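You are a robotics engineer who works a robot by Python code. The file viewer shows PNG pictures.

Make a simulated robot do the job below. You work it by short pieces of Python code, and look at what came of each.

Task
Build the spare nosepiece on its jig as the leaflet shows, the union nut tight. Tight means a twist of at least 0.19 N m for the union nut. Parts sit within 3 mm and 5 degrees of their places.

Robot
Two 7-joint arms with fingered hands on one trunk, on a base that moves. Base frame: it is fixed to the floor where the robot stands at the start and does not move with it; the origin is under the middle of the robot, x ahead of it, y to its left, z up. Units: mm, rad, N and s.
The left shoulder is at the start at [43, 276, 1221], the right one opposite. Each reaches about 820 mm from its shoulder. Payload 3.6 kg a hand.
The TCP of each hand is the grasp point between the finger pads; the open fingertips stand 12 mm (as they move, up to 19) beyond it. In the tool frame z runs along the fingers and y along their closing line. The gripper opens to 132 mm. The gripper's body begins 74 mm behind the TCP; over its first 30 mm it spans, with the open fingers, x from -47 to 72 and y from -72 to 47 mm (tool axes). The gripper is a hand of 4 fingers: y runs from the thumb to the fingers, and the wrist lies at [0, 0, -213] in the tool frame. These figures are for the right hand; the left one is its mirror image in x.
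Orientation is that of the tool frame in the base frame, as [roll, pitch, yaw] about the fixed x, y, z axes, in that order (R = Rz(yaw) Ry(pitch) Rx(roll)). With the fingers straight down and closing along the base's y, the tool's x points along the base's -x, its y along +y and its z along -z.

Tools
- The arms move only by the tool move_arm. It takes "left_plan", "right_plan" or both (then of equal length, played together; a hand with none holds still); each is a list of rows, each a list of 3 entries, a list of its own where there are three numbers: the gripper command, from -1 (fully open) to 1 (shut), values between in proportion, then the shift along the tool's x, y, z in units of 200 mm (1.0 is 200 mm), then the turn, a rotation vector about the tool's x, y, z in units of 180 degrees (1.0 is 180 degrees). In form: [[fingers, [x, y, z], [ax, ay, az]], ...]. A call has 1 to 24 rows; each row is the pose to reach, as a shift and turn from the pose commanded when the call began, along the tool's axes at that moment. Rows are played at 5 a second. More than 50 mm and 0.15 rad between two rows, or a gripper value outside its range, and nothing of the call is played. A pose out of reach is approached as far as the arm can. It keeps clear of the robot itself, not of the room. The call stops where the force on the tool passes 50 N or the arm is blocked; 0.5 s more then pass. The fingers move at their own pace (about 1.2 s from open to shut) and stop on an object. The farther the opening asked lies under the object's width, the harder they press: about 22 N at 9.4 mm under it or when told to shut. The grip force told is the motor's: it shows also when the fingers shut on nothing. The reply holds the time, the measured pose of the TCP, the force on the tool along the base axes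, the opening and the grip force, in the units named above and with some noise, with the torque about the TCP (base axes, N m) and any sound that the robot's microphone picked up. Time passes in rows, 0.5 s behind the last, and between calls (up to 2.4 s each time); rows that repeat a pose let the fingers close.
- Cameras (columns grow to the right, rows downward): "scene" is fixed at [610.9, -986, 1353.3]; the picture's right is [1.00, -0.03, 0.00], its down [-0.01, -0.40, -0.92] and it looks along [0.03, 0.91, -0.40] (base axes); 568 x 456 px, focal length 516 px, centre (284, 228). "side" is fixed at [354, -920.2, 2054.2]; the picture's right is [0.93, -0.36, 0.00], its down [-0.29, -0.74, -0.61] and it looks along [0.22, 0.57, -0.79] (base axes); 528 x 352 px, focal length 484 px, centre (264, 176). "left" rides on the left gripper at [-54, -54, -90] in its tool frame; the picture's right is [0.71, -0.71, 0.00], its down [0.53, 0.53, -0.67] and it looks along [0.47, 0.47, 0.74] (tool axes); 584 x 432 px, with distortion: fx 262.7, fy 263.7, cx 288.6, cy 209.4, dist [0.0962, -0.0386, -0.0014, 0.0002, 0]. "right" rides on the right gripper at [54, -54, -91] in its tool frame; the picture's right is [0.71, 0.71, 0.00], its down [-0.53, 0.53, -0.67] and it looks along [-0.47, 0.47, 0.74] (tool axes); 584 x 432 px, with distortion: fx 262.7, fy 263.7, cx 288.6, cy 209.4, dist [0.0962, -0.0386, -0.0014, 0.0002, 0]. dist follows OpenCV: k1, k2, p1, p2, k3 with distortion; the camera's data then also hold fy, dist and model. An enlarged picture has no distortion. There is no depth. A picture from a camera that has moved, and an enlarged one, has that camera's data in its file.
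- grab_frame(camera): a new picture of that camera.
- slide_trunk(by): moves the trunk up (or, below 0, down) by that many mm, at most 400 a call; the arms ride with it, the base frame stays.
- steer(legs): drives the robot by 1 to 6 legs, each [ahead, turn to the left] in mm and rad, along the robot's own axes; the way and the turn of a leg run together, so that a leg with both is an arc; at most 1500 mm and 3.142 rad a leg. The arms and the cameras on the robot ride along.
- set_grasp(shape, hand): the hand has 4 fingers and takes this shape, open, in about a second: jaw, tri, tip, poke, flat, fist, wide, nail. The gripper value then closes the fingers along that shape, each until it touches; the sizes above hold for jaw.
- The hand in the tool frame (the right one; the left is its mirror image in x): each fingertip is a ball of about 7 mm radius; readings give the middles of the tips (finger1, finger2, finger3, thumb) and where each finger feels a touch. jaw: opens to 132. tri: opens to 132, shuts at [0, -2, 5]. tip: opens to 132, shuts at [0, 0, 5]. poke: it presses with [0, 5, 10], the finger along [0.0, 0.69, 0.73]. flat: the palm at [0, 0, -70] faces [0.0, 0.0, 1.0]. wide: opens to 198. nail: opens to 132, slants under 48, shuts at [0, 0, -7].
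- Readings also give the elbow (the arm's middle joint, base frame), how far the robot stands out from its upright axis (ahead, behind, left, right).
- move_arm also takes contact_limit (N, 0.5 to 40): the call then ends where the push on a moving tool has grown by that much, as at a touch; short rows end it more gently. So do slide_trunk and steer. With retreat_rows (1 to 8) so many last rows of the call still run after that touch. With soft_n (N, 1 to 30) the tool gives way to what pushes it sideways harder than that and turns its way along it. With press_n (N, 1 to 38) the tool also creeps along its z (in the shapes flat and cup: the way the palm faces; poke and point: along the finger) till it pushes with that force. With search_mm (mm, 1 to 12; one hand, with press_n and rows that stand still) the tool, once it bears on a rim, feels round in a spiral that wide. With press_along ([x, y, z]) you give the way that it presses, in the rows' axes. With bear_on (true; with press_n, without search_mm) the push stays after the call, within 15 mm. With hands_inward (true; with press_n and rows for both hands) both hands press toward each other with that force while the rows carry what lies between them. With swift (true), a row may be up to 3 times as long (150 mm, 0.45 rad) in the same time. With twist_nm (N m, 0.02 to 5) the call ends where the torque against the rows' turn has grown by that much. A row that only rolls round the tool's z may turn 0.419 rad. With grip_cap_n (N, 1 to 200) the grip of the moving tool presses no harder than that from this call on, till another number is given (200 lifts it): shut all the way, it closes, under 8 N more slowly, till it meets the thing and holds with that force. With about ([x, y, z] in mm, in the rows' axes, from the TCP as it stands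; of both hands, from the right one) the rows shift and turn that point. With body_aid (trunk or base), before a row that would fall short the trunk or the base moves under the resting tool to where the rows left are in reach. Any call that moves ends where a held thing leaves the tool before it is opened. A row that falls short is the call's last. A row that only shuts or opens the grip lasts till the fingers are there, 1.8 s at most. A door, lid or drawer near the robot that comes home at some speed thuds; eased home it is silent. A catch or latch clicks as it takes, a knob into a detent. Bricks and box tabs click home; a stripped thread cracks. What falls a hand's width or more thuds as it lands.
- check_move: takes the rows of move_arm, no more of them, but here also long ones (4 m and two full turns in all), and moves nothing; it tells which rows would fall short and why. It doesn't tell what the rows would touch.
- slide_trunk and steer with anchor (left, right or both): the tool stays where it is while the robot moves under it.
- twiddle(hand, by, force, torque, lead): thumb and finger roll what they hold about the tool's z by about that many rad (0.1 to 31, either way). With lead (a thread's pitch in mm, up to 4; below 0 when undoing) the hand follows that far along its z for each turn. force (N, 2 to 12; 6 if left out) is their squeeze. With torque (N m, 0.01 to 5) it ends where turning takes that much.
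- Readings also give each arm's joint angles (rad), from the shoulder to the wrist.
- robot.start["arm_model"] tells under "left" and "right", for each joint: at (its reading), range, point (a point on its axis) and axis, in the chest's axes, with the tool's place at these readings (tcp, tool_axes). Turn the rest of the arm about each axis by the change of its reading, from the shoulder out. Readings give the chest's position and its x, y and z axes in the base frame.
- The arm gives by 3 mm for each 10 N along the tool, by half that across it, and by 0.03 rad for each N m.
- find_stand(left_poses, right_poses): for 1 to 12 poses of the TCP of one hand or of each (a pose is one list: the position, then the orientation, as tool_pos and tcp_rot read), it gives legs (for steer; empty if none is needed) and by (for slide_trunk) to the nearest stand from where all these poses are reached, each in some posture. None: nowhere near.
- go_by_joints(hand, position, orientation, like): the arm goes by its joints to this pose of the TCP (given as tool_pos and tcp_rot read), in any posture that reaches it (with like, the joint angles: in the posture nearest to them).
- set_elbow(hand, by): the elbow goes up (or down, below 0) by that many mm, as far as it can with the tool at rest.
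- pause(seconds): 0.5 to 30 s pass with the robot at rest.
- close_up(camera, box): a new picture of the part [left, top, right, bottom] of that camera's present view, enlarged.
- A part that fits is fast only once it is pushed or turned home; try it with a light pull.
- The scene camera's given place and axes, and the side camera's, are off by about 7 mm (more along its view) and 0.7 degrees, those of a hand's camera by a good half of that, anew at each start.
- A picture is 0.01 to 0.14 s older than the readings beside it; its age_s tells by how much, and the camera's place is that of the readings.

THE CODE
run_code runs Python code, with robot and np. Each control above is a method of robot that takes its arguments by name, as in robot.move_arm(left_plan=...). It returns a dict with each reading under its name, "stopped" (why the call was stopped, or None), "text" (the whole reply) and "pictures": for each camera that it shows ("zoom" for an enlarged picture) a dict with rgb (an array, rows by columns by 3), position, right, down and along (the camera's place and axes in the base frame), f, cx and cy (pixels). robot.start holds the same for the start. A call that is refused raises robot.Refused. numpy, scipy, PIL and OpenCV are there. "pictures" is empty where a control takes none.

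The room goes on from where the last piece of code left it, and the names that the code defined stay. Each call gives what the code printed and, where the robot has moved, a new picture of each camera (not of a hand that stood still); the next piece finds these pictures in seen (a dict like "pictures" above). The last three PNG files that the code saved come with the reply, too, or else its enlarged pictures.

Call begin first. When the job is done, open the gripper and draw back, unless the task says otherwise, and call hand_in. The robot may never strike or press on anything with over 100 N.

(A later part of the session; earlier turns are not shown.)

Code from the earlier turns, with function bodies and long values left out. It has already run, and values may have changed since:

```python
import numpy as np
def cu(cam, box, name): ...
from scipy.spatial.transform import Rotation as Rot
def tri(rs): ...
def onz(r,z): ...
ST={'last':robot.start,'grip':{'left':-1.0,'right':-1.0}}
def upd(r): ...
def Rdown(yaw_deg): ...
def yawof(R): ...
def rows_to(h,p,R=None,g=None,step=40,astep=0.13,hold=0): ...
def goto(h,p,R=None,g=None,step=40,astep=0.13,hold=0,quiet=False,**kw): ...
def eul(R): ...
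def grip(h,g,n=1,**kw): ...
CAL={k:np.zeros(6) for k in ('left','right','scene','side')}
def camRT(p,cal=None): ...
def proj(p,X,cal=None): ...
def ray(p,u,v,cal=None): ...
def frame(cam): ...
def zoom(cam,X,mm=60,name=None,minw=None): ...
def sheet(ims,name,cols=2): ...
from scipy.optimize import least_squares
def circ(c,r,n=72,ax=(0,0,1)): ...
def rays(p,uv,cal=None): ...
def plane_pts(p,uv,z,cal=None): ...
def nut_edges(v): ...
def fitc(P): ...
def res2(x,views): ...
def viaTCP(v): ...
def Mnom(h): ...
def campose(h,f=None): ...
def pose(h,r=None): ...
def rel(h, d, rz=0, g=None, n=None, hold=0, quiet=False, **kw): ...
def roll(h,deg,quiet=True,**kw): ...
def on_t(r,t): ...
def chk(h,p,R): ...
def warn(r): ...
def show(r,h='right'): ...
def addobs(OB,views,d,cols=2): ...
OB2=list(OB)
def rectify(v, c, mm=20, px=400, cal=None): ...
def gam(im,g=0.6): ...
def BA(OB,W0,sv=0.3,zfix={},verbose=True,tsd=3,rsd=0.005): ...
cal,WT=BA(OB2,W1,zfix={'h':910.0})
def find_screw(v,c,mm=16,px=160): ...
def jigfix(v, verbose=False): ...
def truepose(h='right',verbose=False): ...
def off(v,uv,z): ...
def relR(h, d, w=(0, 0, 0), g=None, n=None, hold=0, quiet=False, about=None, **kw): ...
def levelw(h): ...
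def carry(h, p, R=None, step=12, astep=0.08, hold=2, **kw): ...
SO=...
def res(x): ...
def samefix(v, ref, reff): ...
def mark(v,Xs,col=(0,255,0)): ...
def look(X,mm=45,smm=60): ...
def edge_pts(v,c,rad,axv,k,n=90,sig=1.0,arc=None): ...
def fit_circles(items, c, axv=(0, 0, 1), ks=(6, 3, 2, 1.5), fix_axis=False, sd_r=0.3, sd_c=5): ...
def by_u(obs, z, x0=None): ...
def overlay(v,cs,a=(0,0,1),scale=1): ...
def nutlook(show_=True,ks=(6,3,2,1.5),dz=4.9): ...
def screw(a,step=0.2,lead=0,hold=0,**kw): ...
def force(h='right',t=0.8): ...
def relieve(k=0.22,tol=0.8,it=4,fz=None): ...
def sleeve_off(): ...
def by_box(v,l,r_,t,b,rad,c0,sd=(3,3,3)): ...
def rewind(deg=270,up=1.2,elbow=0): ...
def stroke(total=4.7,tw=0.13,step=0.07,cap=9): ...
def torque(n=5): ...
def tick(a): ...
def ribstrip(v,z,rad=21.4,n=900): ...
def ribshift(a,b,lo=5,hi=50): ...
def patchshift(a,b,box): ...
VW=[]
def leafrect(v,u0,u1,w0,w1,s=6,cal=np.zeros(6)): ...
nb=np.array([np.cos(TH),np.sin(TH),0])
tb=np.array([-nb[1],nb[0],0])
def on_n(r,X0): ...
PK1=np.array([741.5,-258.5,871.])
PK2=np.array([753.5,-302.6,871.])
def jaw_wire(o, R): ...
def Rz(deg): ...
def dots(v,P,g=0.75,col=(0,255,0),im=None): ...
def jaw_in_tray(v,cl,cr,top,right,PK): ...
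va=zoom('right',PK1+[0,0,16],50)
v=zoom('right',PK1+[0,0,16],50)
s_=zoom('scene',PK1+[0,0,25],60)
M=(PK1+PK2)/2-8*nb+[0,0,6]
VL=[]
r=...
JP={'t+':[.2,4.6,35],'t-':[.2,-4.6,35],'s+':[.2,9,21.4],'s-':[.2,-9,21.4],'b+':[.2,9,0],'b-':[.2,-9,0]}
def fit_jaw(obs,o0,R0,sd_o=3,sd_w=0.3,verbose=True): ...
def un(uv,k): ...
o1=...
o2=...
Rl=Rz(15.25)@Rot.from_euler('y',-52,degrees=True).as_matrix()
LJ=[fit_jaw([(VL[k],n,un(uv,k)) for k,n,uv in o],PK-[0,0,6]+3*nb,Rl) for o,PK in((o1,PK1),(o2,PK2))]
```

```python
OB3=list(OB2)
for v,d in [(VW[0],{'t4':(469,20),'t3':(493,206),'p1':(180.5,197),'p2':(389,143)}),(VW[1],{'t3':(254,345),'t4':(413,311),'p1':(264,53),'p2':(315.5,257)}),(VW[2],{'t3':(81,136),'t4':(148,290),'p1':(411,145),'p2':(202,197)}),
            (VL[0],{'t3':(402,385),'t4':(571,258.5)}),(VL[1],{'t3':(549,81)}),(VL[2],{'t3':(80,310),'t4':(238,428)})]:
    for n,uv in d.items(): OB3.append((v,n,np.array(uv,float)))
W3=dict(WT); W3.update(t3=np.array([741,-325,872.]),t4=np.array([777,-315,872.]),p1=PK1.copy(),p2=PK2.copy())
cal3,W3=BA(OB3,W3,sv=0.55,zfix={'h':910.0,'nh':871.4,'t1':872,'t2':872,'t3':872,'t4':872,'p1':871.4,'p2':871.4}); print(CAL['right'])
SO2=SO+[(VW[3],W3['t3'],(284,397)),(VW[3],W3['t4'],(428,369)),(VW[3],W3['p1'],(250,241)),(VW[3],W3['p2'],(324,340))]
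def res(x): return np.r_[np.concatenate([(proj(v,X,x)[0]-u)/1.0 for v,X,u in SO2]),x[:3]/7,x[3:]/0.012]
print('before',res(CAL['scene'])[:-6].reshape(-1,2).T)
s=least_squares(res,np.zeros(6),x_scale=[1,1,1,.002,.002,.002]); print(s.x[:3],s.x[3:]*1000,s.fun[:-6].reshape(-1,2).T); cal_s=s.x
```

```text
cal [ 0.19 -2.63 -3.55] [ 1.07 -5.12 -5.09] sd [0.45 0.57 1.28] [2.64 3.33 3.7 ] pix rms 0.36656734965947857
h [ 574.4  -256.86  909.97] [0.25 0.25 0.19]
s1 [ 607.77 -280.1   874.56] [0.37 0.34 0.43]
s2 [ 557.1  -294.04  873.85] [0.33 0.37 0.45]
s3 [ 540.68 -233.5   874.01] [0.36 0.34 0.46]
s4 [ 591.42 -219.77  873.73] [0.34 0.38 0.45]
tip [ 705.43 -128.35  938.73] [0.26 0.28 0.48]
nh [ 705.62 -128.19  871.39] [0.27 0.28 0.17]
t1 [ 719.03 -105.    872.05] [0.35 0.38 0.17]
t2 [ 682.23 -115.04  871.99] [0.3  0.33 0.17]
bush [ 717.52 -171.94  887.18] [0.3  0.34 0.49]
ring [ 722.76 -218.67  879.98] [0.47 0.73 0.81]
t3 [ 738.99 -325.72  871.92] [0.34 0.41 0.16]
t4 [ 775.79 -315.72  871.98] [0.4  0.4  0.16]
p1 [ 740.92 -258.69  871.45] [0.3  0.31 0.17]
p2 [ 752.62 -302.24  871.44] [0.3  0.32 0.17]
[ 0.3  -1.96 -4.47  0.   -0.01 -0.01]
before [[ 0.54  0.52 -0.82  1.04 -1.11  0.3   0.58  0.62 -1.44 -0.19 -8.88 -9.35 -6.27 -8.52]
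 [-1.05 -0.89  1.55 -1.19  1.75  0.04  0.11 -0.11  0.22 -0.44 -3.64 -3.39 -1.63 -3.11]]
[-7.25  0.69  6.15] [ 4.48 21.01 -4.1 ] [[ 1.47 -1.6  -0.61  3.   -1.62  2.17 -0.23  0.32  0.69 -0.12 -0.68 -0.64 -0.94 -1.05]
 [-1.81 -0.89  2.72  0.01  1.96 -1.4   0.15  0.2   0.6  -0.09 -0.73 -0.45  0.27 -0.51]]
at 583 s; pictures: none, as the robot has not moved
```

```python
SCJ=CAL['scene'].copy()
def res(x): return np.r_[np.concatenate([(proj(v,X,x)[0]-u)/0.7 for v,X,u in SO2[-4:]]),(x[:3]-SCJ[:3])/3,(x[3:]-SCJ[3:])/0.003]
s=least_squares(res,SCJ,x_scale=[1,1,1,.002,.002,.002]); SCT=s.x; print(s.fun[:8])
CAL['scene']=SCT
PK1=W3['p1'].copy(); PK2=W3['p2'].copy()
def fixby(v,pts):
    c0=CAL[v['cam']]
    def res(x): return np.r_[np.concatenate([(proj(v,W3[n],c0+x)[0]-u)/0.8 for n,u in pts.items()]),x[:3]/0.7,x[3:]/0.001]
    s=least_squares(res,np.zeros(6),x_scale=[1,1,1,.002,.002,.002]); w=dict(v); Rc,o=camRT(v,s.x); w['position']=o; w['right'],w['down'],w['along']=Rc.T; print('shift',o-v['position']); return w
VLf=[fixby(VL[0],{'t3':(402,385),'t4':(571,258.5)}),fixby(VL[1],{'t3':(549,81)}),fixby(VL[2],{'t3':(80,310),'t4':(238,428)}),VL[3]]
o1s=o1+[(3,'t+',(771,610)),(3,'t-',(786,627))]; o2s=o2+[(3,'t+',(846,699)),(3,'t-',(859,717))]
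LJ=[fit_jaw([(VLf[k],n,un(uv,k)) for k,n,uv in o],np.r_[PK[:2],865.3]+3.5*nb,Rl,sd_o=np.array([2,2,0.2])) for o,PK in((o1s,PK1),(o2s,PK2))]
for (o,R),PK in zip(LJ,(PK1,PK2)): print('foot from pocket centre n,t',(o-PK)@nb,(o-PK)@tb,'top',o+35*R[:,2],'shoulder',o+21.4*R[:,2])
sheet([dots(v,np.vstack([jaw_wire(*j) for j in LJ]+[circ(PK1,10.2,30),circ(PK2,10.2,30)])) for v in VLf],'a.png')
```

```text
[-0.6  -0.25 -0.52 -0.47  1.51  0.97 -0.34 -0.21]
shift [ 0.11 -0.22 -0.36]
shift [ 1.02  0.67 -0.46]
shift [-0.15  0.23 -0.63]
bottom [ 743.48 -258.22  865.35] axis [-0.749, -0.241, 0.618] lean 51.8 split [-0.332, 0.943, -0.035] split az-90 19.4 rms 0.95
bottom [ 756.02 -302.1   865.38] axis [-0.743, -0.16, 0.65] lean 49.5 split [-0.259, 0.964, -0.058] split az-90 15.0 rms 1.15
foot from pocket centre n,t 2.5906778485772732 -0.22439746566790794 top [ 717.28 -266.64  886.98] shoulder [ 727.46 -263.37  878.57]
foot from pocket centre n,t 3.3175615088080717 -0.7574670284117642 top [ 730.01 -307.72  888.11] shoulder [ 740.12 -305.53  879.28]
at 583 s; pictures: a.png
```

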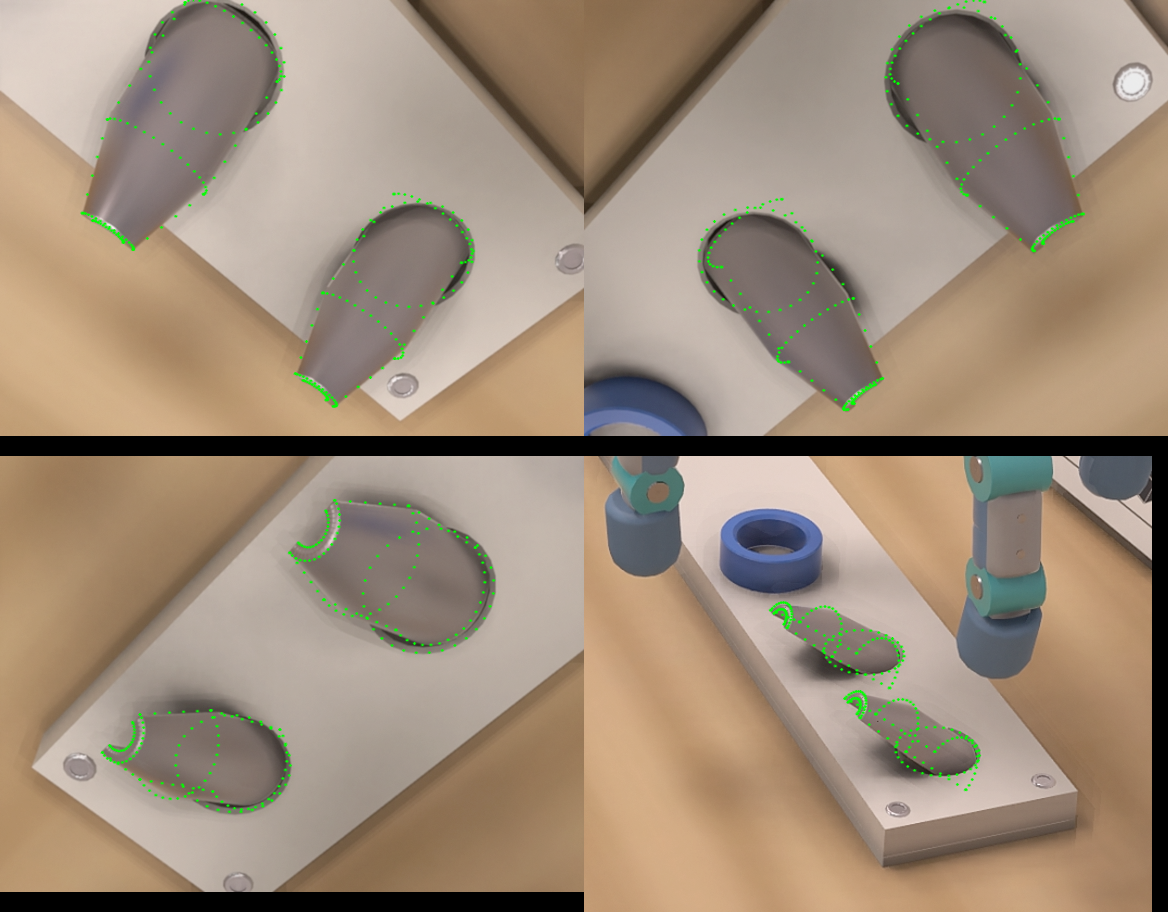

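```python
def Rtilt(az,tilt):
    # closing line along azimuth az (thumb on the far side), hand leaning toward the robot by tilt
    u=np.array([np.cos(np.radians(az)),np.sin(np.radians(az)),0]); t=np.cross([0,0,1],u)
    return Rot.from_rotvec(-np.radians(tilt)*t).as_matrix()@Rdown(az+90),u,t
Rt,u2,t2=Rtilt(13.5,20); print(Rt[:,2],Rt[:,1])
TIP2=np.array([0,19.3,5.])
r=carry('right',[690,-295,1000],Rdown(285),step=30,hold=0)
r=roll('right',-181.5)
r=upd(robot.set_grasp(shape='tip',hand='right')); r=grip('right',0.6,2); print(r['right_fingertips'],r['right_elbow'])
o2_,R2_=LJ[1]; top2=o2_+35*R2_[:,2]
c_pre=np.r_[(top2-18*u2)[:2],881.5]
print(chk('right',c_pre-Rt@TIP2,Rt))
r=carry('right',c_pre-Rt@TIP2+[0,0,50],Rt,step=25,hold=1); print(r['right_elbow'],r['right_joint angles'])
r=carry('right',c_pre-Rt@TIP2+[0,0,12],Rt,step=12,hold=3,contact_limit=2)
v=zoom('right',top2,70); s_=zoom('scene',top2,60)
sheet([dots(v,np.vstack([jaw_wire(*LJ[1]),circ(PK2,10.2,30)])),s_],'a.png')
```

```text
[ 0.33  0.08 -0.94] [-0.91 -0.22 -0.34]
t=584.5 stop=None p=[ 688.88 -294.82  999.68] yaw=-74.8 z=[0.003, 0.003, -1.0] F=[-0.2, -0.2, -0.4] T=[-0.01, 0.01, 0.01] w=104.3 gf=0.0
[[95.5, 0.5, -9.2], [-0.1, 20.2, 5.2], [-92.5, 0.0, -7.4], [0.4, -19.8, 5.2]] [594.3, -505.0, 1392.9]
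every row is in reach
t=592.8 stop=None p=[ 728.79 -307.83  943.3 ] yaw=103.5 z=[0.329, 0.085, -0.941] F=[-0.5, 0.3, -0.5] T=[-0.02, 0.02, 0.0] w=27.2 gf=0.1
[611.4, -519.3, 1356.1] [1.977, 0.74, -2.257, 1.909, -1.782, 0.663, 1.674]
t=595.1 stop=None p=[ 728.21 -308.61  905.48] yaw=103.6 z=[0.335, 0.083, -0.939] F=[0.53, -0.19, -0.32] T=[0.0, -0.01, 0.02] w=27.2 gf=0.1
at 595 s; pictures: scene, right, side, a.png
```

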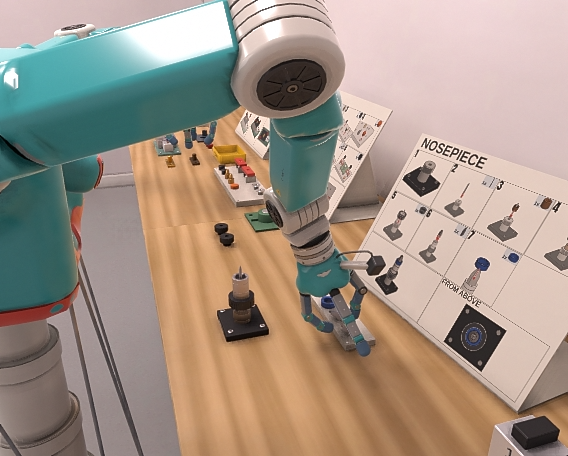

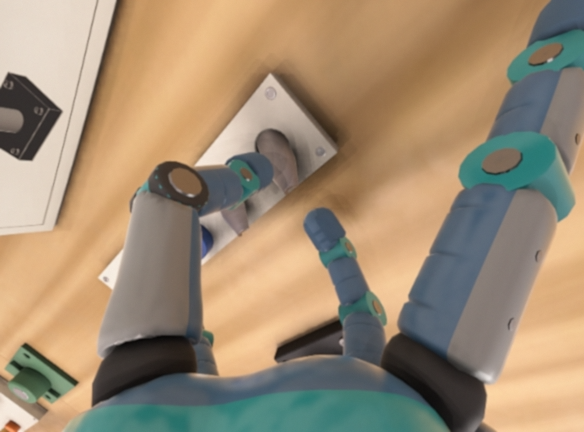

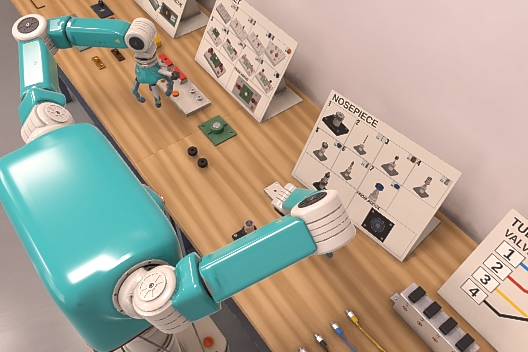

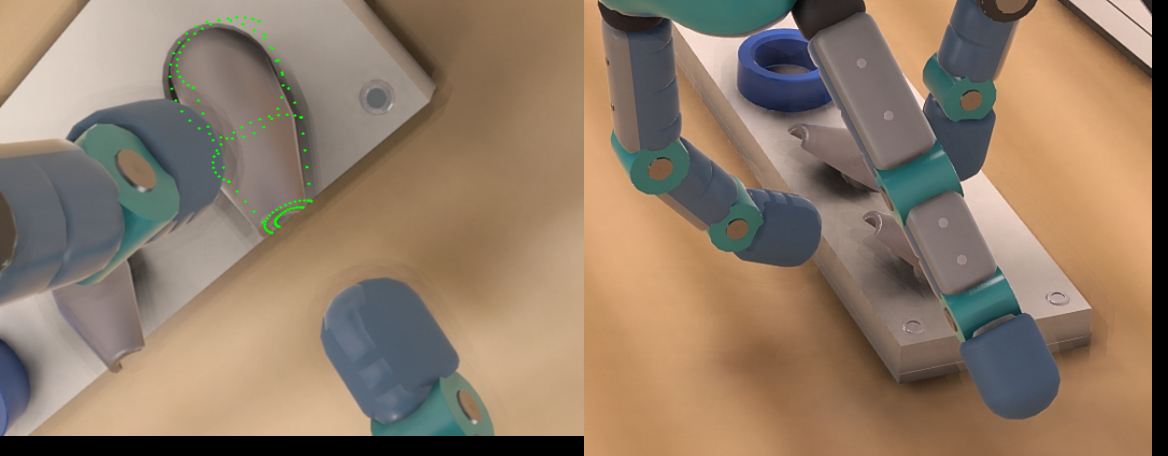

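```python
vf=fixby(v,{'t3':(376,97)}); p,R=campose('right',vf); c=p+R@TIP2; print('tip rel. to jaw top: u,t,z',(c-top2)@u2,(c-top2)@t2,c[2])
c1=np.r_[(top2-12*u2)[:2],881.8]
r=relR('right',c1-c,n=8,hold=2,contact_limit=1.5); print(r.get('right_touch'))
v=zoom('right',top2,70); s_=zoom('scene',top2,60)
sheet([dots(v,np.vstack([jaw_wire(*LJ[1]),circ(PK2,10.2,30)])),s_],'a.png')
```

```text
shift [-0.01 -1.   -0.25]
tip rel. to jaw top: u,t,z -18.59420337904471 -1.4724785938368028 893.8663377590713
t=597.3 stop=None p=[ 733.73 -305.8   892.57] yaw=103.6 z=[0.337, 0.082, -0.938] F=[-0.13, 0.09, -0.01] T=[-0.02, -0.02, -0.03] w=27.2 gf=0.1
None
at 597 s; pictures: scene, right, side, a.png
```

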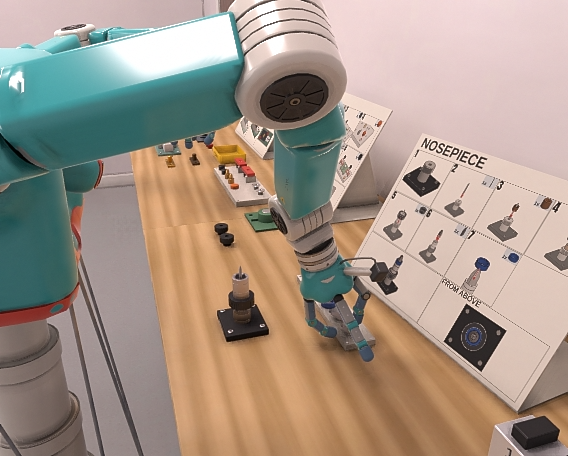

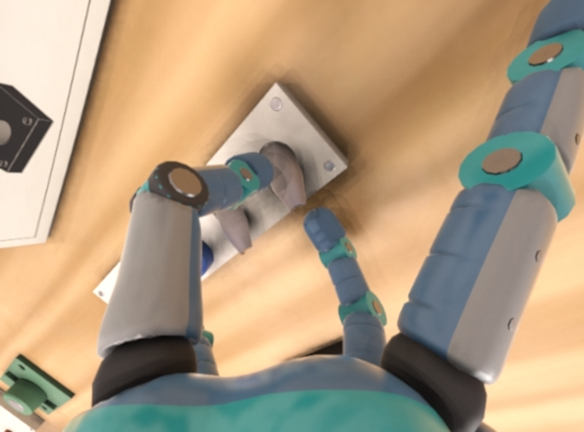

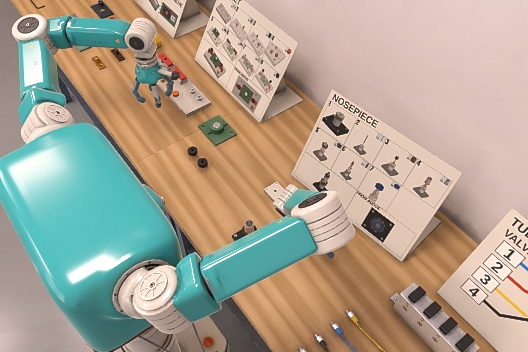

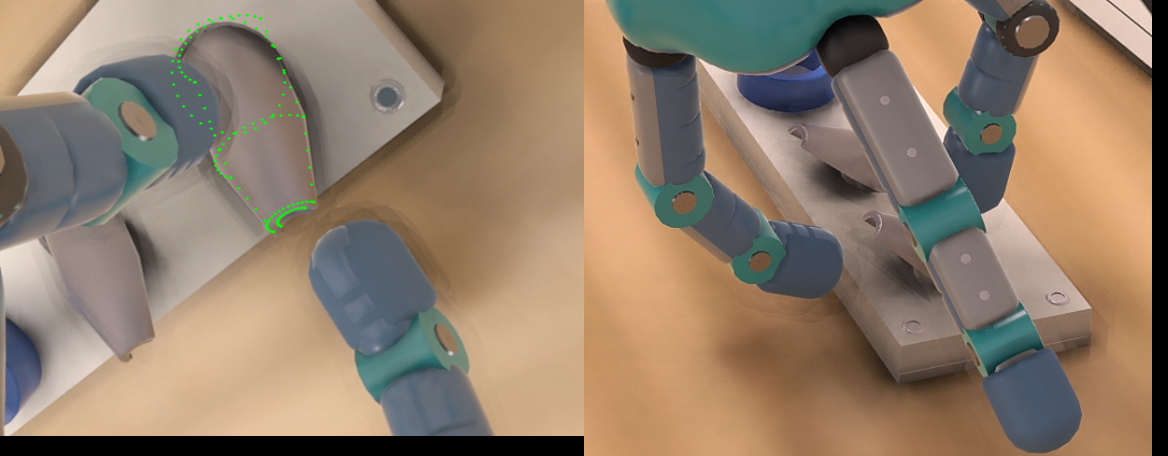

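```python
def arc_c(th,f0,s=31.5,rr=7.0):
    a=np.radians(th); f=min(f0,10.2-9*np.cos(a))
    return np.array([f-s*np.sin(a)-rr*np.cos(a),865.4+s*np.cos(a)-rr*np.sin(a)])
def path(pts,u,hold=2,**kw):
    # pts: list of (u,z) offsets from the present commanded pose
    R0=pose('right')[1]; g=float(ST['grip']['right'])
    rows=[[g,(R0.T@(a*u+[0,0,b])/200).tolist(),[0,0,0]] for a,b in pts]
    r=upd(robot.move_arm(right_plan=rows+[rows[-1]]*hold,**kw)); show(r); print('  touch',r.get('right_touch')); return r
cur=np.array([(c1-PK2)@u2,881.8]); print(cur,[arc_c(t,3.3) for t in (50,45,40,35,20,0)])
tg=[cur+(arc_c(50,3.3)+[0,0.8]-cur)*k for k in np.linspace(0,1,9)[1:]]+[arc_c(t,3.3)+[0,0.8*(t-35)/15] for t in np.arange(48,34,-2.)]
r=path([q-cur for q in tg],u2,contact_limit=2); cur=tg[-1]
v=zoom('right',PK2+[0,0,12]-10*u2,70); s_=zoom('scene',top2,60)
sheet([gam(v['rgb'],.8),s_],'a.png')
```

```text
[-35.27 881.8 ] [array([-25.33, 880.29]), array([-23.92, 882.72]), array([-22.31, 885.03]), array([-20.97, 887.19]), array([-15.61, 892.61]), array([ -5.8, 896.9])]
t=600.9 stop=None p=[ 748.71 -302.7   897.14] yaw=103.5 z=[0.337, 0.083, -0.938] F=[-0.42, -0.04, 0.11] T=[0.04, -0.01, 0.0] w=27.2 gf=0.1
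  touch None
at 601 s; pictures: scene, right, side, a.png
```

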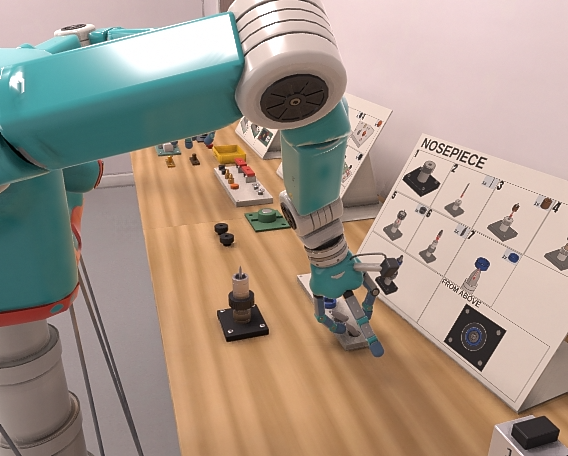

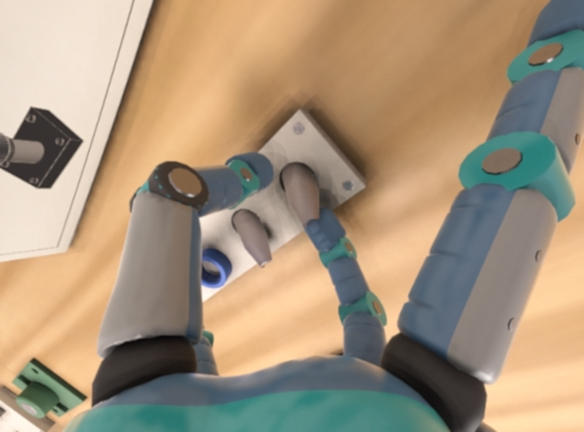

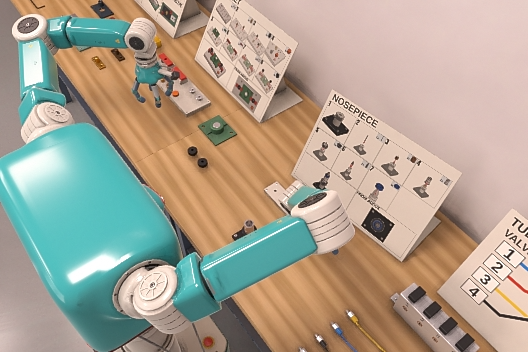

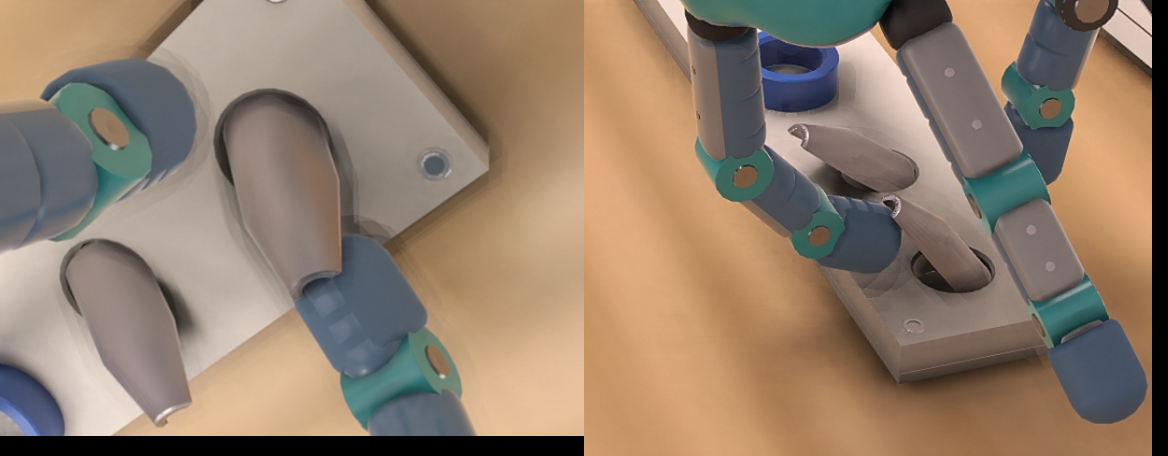

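```python
tg=[arc_c(t,3.3)-[0,0.5] for t in np.arange(34,21,-2.)]
r=path([q-cur for q in tg],u2,contact_limit=2); cur=tg[-1]
v=zoom('right',PK2+[0,0,14]-5*u2,70); s_=zoom('scene',PK2+[0,0,14],60)
sheet([gam(v['rgb'],.8),s_],'a.png')
```

```text
t=602.9 stop=None p=[ 752.95 -300.55  902.98] yaw=103.5 z=[0.339, 0.083, -0.937] F=[-0.02, -0.31, -0.23] T=[-0.01, -0.03, 0.04] w=27.2 gf=0.1
  touch None
at 603 s; pictures: scene, right, side, a.png
```

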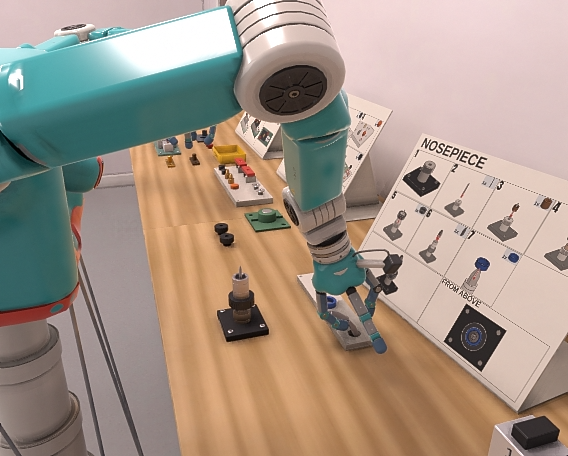

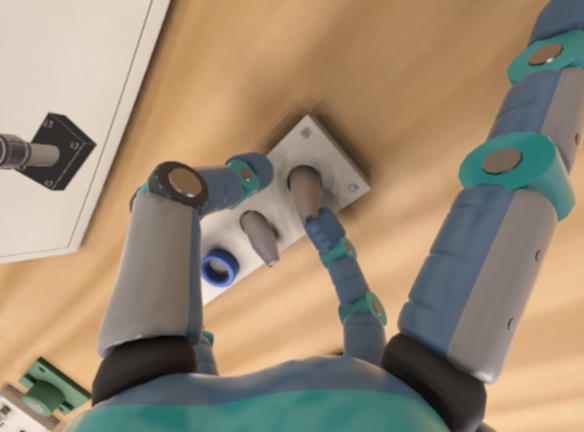

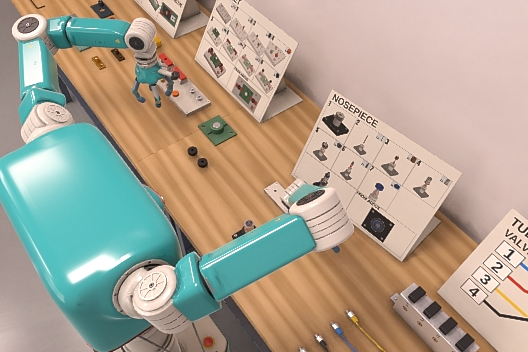

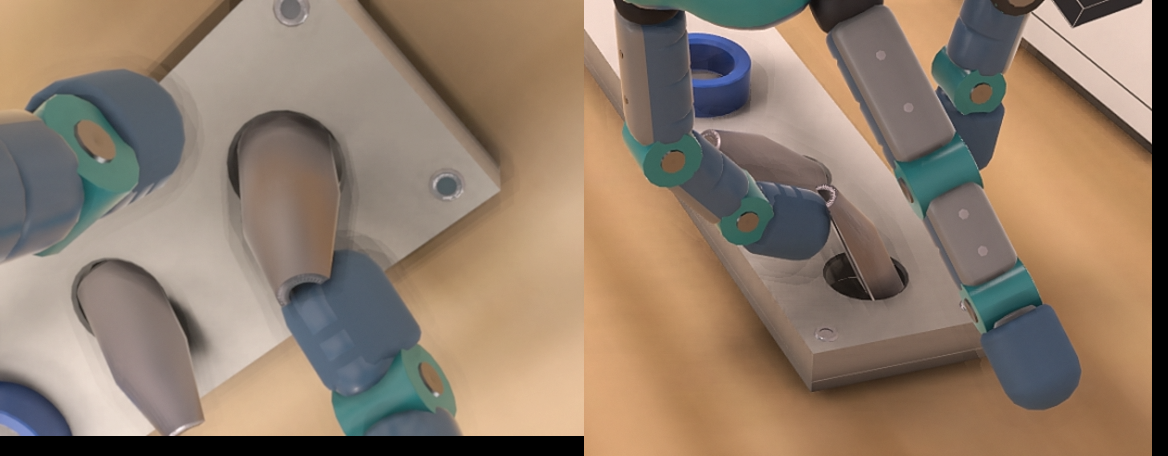

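```python
tg=[arc_c(t,3.3,s=31)-[0,0.8] for t in np.arange(20,7,-1.5)]
r=path([q-cur for q in tg],u2,hold=3,contact_limit=2); cur=tg[-1]
v=zoom('right',PK2+[0,0,14]-3*u2,70); s_=zoom('scene',PK2+[0,0,14],60)
sheet([gam(v['rgb'],.8),s_],'a.png')
```

```text
t=605.5 stop=None p=[ 758.4  -299.79  904.9 ] yaw=103.5 z=[0.337, 0.082, -0.938] F=[0.07, 0.23, -0.36] T=[0.02, 0.01, 0.0] w=27.2 gf=0.1
  touch None
at 606 s; pictures: scene, right, side, a.png
```

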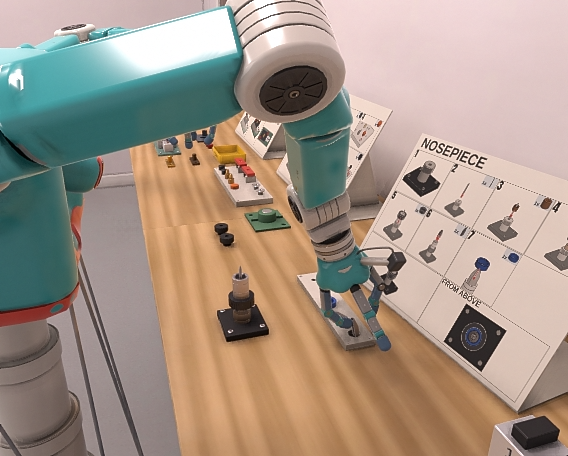

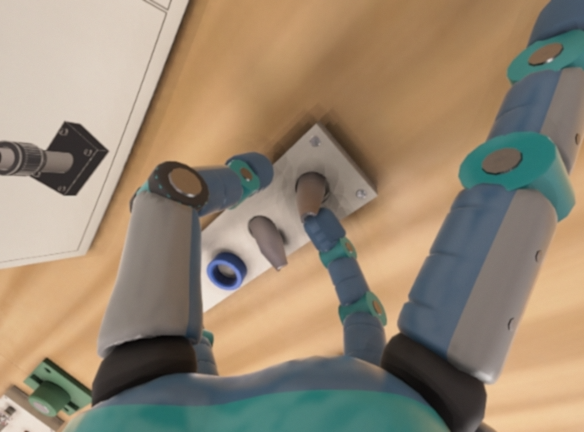

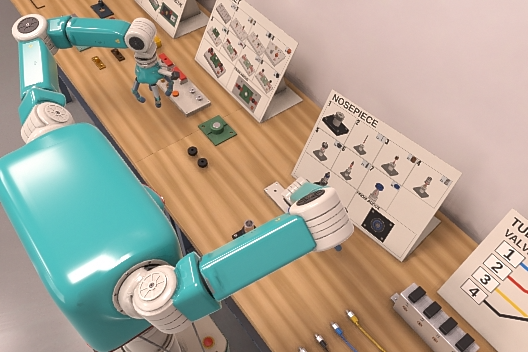

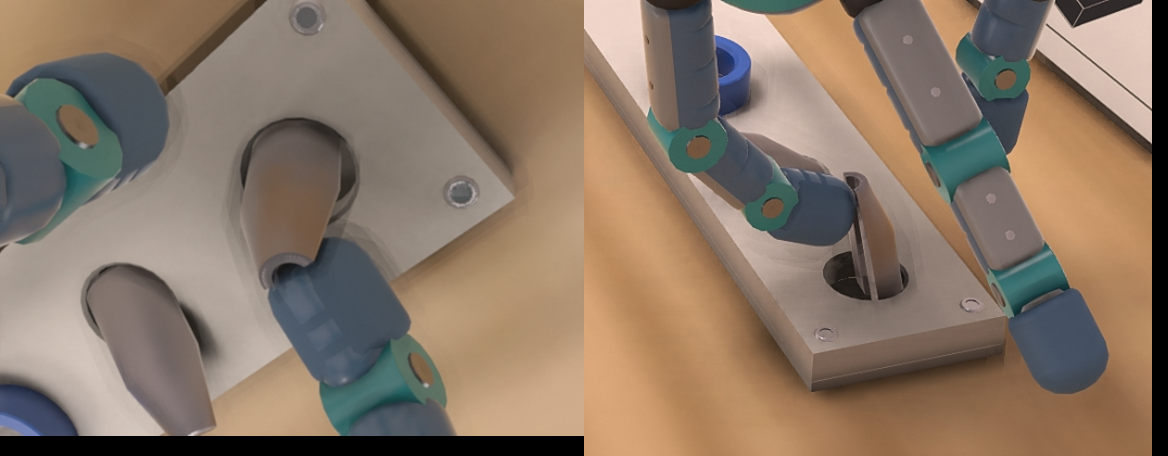

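```python
tg=[arc_c(t,3.3,s=31)-[0,1.0] for t in np.arange(7,-0.1,-1.)]
r=path([q-cur for q in tg],u2,hold=2,contact_limit=2); cur=tg[-1]
s0=zoom('scene',PK2+[0,0,14],60)
r=path([(-1,0),(-2,0),(-3,0)],u2,hold=2); cur=cur+[-3,0]
v=zoom('right',PK2+[0,0,14],60); s_=zoom('scene',PK2+[0,0,14],60)
sheet([s0,s_,gam(v['rgb'],.8)],'a.png',3)
```

```text
t=607.7 stop=None p=[ 764.17 -299.76  905.35] yaw=103.6 z=[0.336, 0.083, -0.938] F=[-0.12, 0.13, -0.23] T=[0.02, -0.03, 0.01] w=27.2 gf=0.1
  touch None
t=608.8 stop=None p=[ 758.24 -298.75  906.96] yaw=103.6 z=[0.338, 0.082, -0.938] F=[0.01, -0.05, -0.27] T=[0.02, 0.02, 0.01] w=27.2 gf=0.0
  touch None
at 609 s; pictures: scene, side, a.png
```

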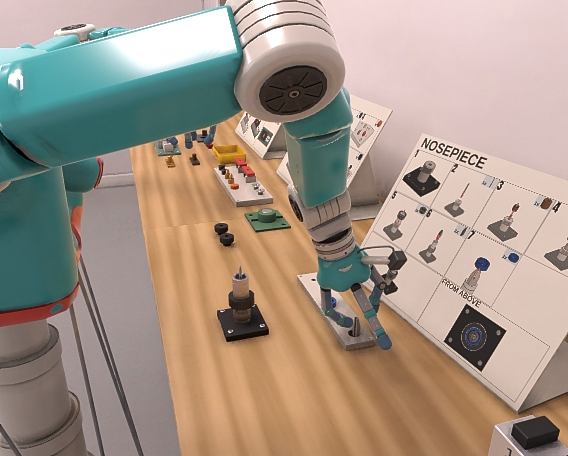

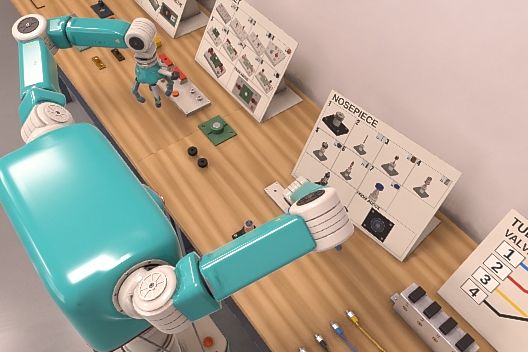

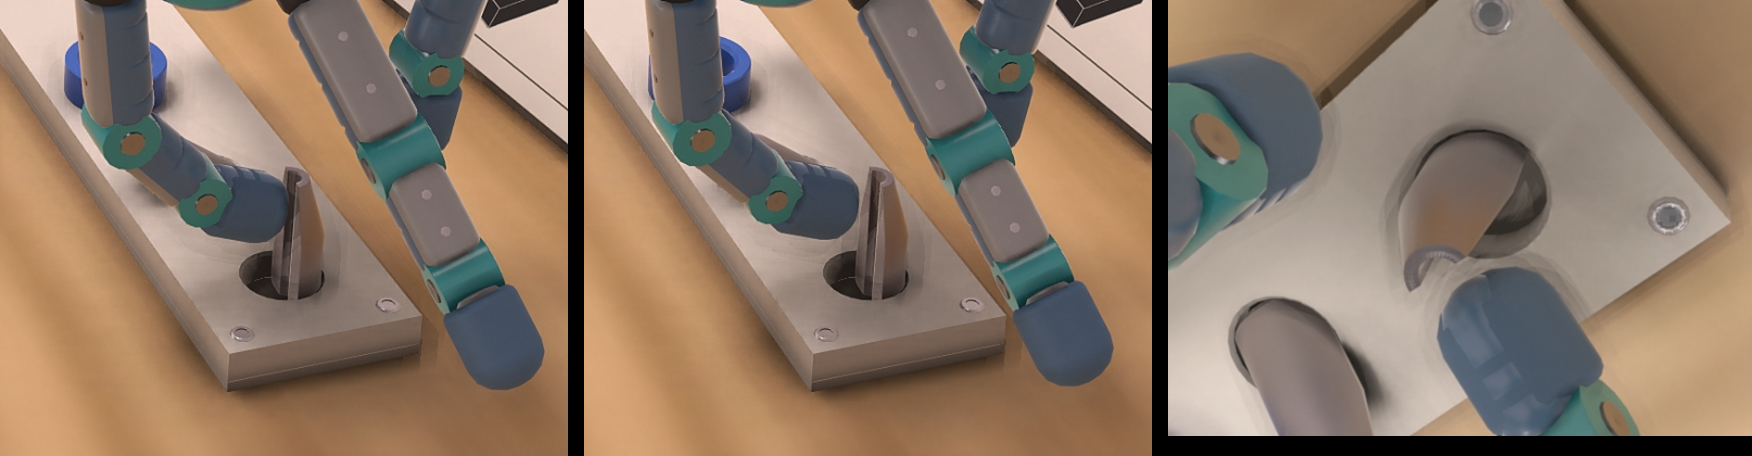

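```python
r=path([(-3,0),(-7,0),(-10,2),(-11,10),(-11,20),(-11,32)],u2,hold=0)
Rt1,u1,t1=Rtilt(18.2,20)
o1_,R1_=LJ[0]; top1=o1_+35*R1_[:,2]
c_pre=np.r_[(top1-17*u1)[:2],881.5]
r=carry('right',c_pre-Rt1@TIP2+[0,0,42],Rt1,step=20,hold=0)
r=carry('right',c_pre-Rt1@TIP2+[0,0,13],Rt1,step=12,hold=3,contact_limit=2)
v=zoom('right',(top1+PK2)/2,100); s_=zoom('scene',top1,60)
sheet([dots(v,np.vstack([jaw_wire(*LJ[0]),circ(PK2,10.2,30),[W3['t3']]])),s_],'a.png')
```

```text
t=610.4 stop=None p=[ 748.63 -302.52  938.28] yaw=103.6 z=[0.338, 0.083, -0.938] F=[-0.9, -0.7, -0.8] T=[0.02, 0.0, 0.0] w=27.2 gf=0.0
  touch None
t=611.7 stop=None p=[ 717.17 -265.65  933.78] yaw=107.7 z=[0.328, 0.099, -0.939] F=[-0.3, 0.4, 0.5] T=[0.0, 0.01, 0.02] w=27.2 gf=0.0
t=613.6 stop=None p=[ 716.86 -266.89  906.72] yaw=108.6 z=[0.322, 0.104, -0.941] F=[0.21, 0.08, 0.25] T=[-0.03, 0.02, 0.0] w=27.2 gf=0.0
at 614 s; pictures: scene, right, side, a.png
```

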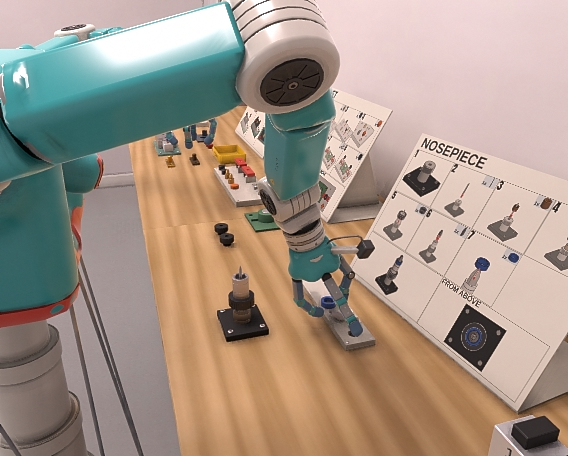

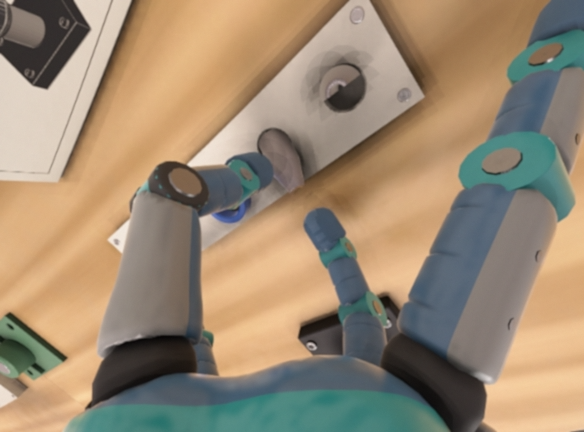

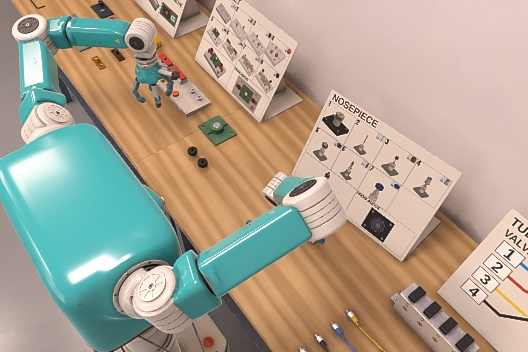

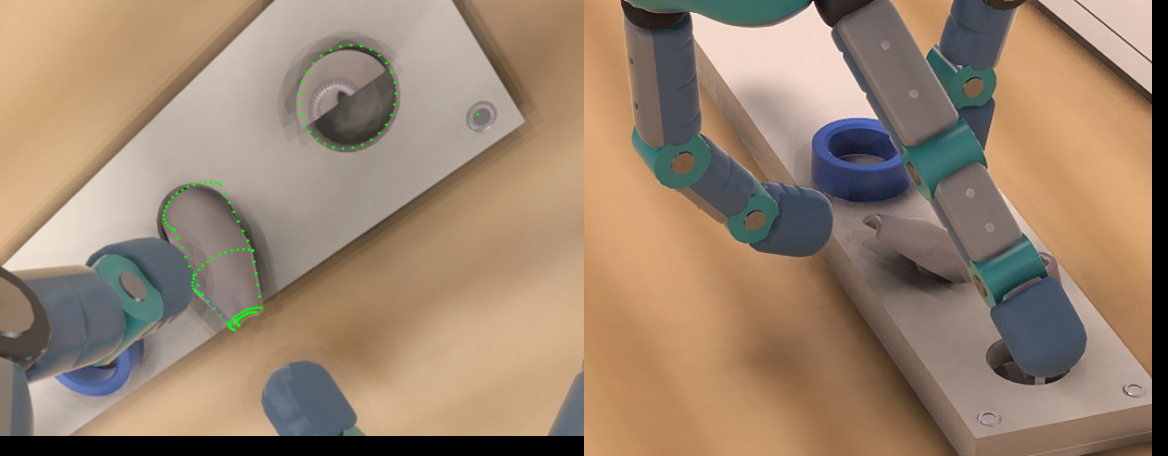

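```python
vf=fixby(v,{'t3':(481,116.5),'p2':(349,97)}); p,R=campose('right',vf); c=p+R@TIP2; print('tip rel. to jaw top: u,t,z',(c-top1)@u1,(c-top1)@t1,c[2])
c1=np.r_[(top1-12*u1)[:2],881.3]
r=relR('right',c1-c,n=8,hold=1,contact_limit=1.5); print(r.get('right_touch'))
cur=np.array([(c1-PK1)@u1,881.3])
if not r['stopped']:
    tg=[cur+(arc_c(51,2.6)+[0,1.0]-cur)*k for k in np.linspace(0,1,9)[1:]]+[arc_c(t,2.6)+[0,0.8*(t-35)/15] for t in np.arange(48,34,-2.)]
    r=path([q-cur for q in tg],u1,contact_limit=2); cur=tg[-1]
v=zoom('right',PK1+[0,0,12]-10*u1,70); s_=zoom('scene',top1,60)
sheet([gam(v['rgb'],.8),s_],'a.png')
```

```text
shift [ 0.21  0.49 -0.42]
tip rel. to jaw top: u,t,z -16.59436139779368 0.1724613340007638 895.056367406281
t=615.6 stop=None p=[ 722.45 -265.25  894.27] yaw=108.7 z=[0.324, 0.105, -0.94] F=[0.3, 0.5, 0.3] T=[-0.02, 0.04, 0.03] w=27.2 gf=0.1
None
t=619.2 stop=None p=[ 736.11 -260.68  897.39] yaw=108.6 z=[0.325, 0.103, -0.94] F=[-0.53, -0.2, 0.2] T=[-0.03, -0.01, 0.02] w=27.2 gf=0.1
  touch None
at 619 s; pictures: scene, right, side, a.png
```

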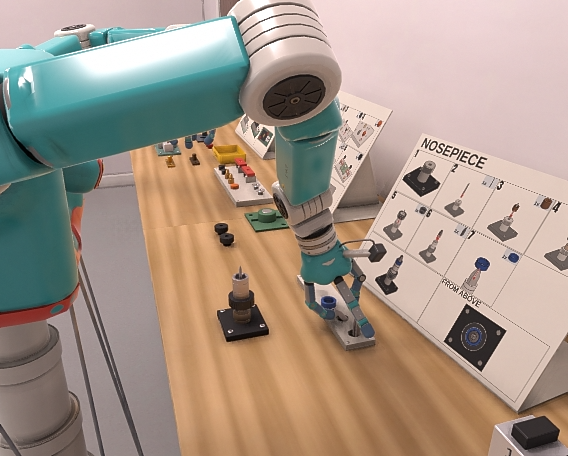

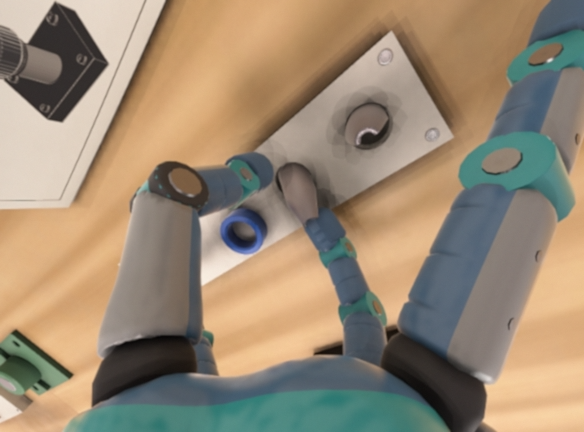

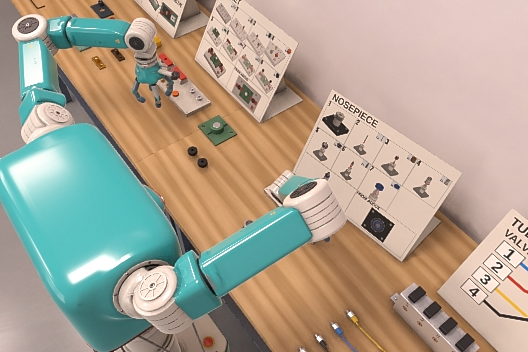

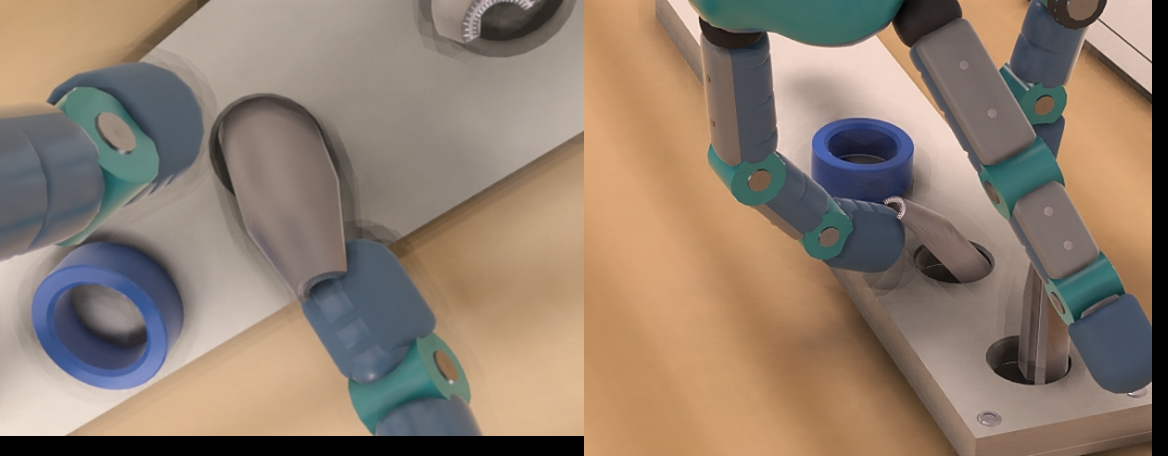

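```python
tg=[arc_c(t,2.6,s=31)-[0,0.5+0.5*(34-t)/34] for t in np.arange(34,7,-1.5)]
r=path([q-cur for q in tg],u1,hold=1,contact_limit=2); cur=tg[-1]
sA=zoom('scene',PK1+[0,0,14],60)
if not r['stopped']:
    tg=[arc_c(t,2.6,s=31)-[0,1.0] for t in np.arange(7,-0.1,-1.)]
    r=path([q-cur for q in tg],u1,hold=2,contact_limit=2); cur=tg[-1]
    r=path([(-1,0),(-2,0),(-3,0)],u1,hold=2); cur=cur+[-3,0]
v=zoom('right',(PK1+PK2)/2+[0,0,14],80); s_=zoom('scene',PK1+[0,0,14],60)
sheet([sA,s_,gam(v['rgb'],.8)],'a.png',3)
```

```text
t=623.4 stop=None p=[ 747.98 -258.57  905.36] yaw=108.6 z=[0.324, 0.102, -0.94] F=[0.6, 0.2, 0.3] T=[-0.01, 0.01, -0.04] w=27.2 gf=0.1
  touch None
t=625.5 stop=None p=[ 751.63 -254.78  906.49] yaw=108.6 z=[0.323, 0.104, -0.941] F=[-0.29, -0.01, 0.49] T=[0.02, 0.0, -0.01] w=27.2 gf=0.1
  touch None
t=626.6 stop=None p=[ 748.33 -256.25  907.39] yaw=108.7 z=[0.324, 0.104, -0.94] F=[-0.07, -0.46, -0.22] T=[0.0, -0.01, 0.0] w=27.2 gf=0.0
  touch None
at 627 s; pictures: scene, right, side, a.png
```

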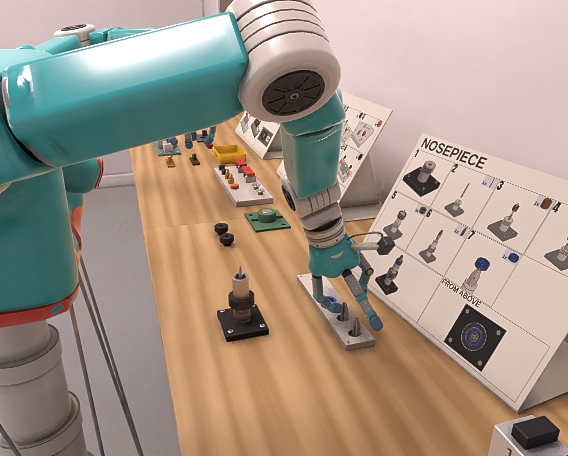

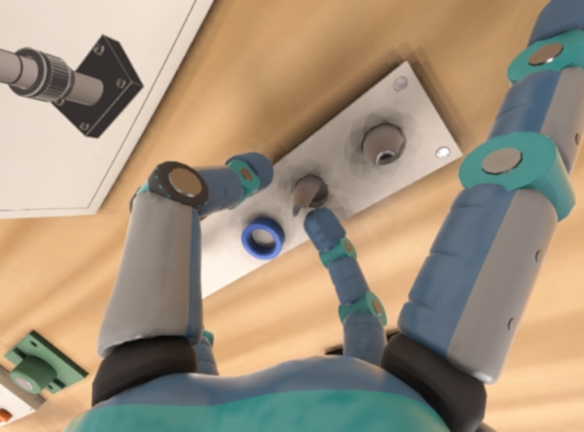

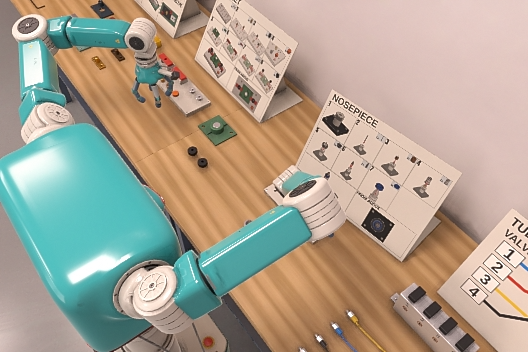

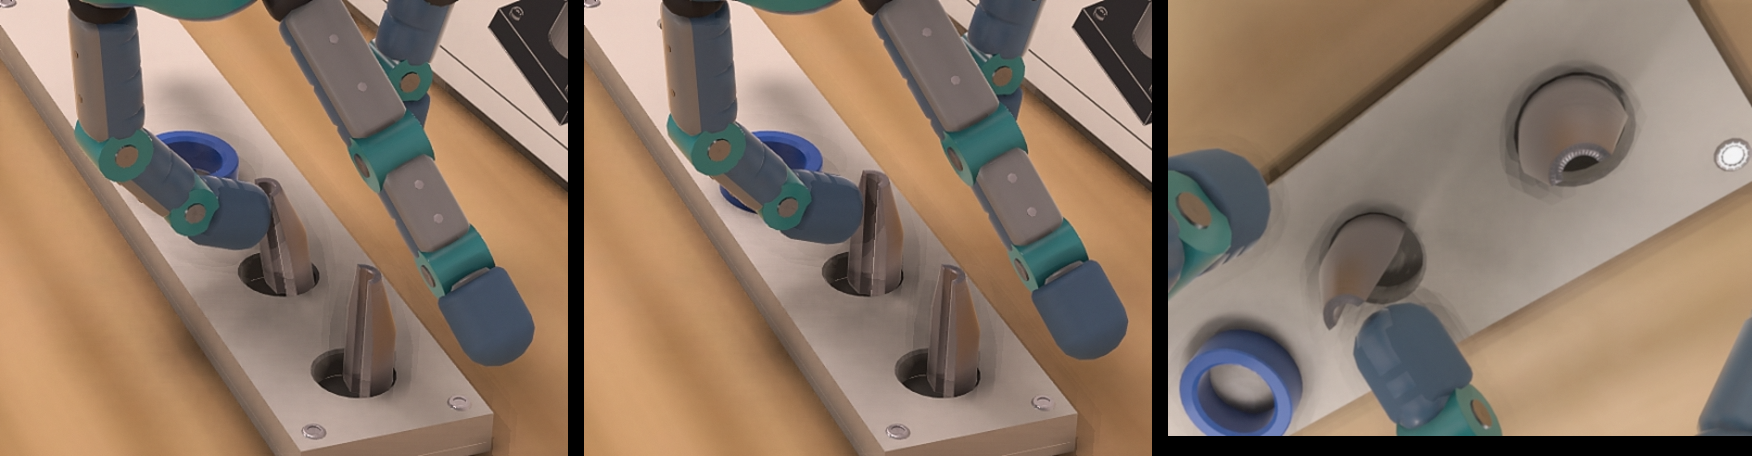

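```python
r=path([(-3,0),(-7,0),(-10,2),(-11,10),(-11,20),(-11,30)],u1,hold=0)
Rg,ug,tg_=Rtilt(17,9)
r=carry('right',PK1+2*nb+[0,0,58],Rg,step=15,hold=3)
va=zoom('right',(PK1+PK2)/2+[0,0,14],75); v1=zoom('right',PK1+[0,0,16],42); v2=zoom('right',PK2+[0,0,16],42); s_=zoom('scene',(PK1+PK2)/2+[0,0,14],40)
sheet([gam(x['rgb'],.8) for x in (v1,v2,va,s_)],'a.png')
```

```text
t=628.2 stop=None p=[ 739.38 -260.25  937.28] yaw=108.7 z=[0.326, 0.104, -0.94] F=[-0.2, -0.1, -0.4] T=[-0.02, 0.0, 0.02] w=27.2 gf=0.0
  touch None
t=629.7 stop=None p=[ 741.41 -257.51  928.64] yaw=106.9 z=[0.146, 0.053, -0.988] F=[-0.09, -0.12, 0.46] T=[0.01, 0.0, -0.03] w=27.2 gf=0.0
at 630 s; pictures: scene, right, side, a.png
```

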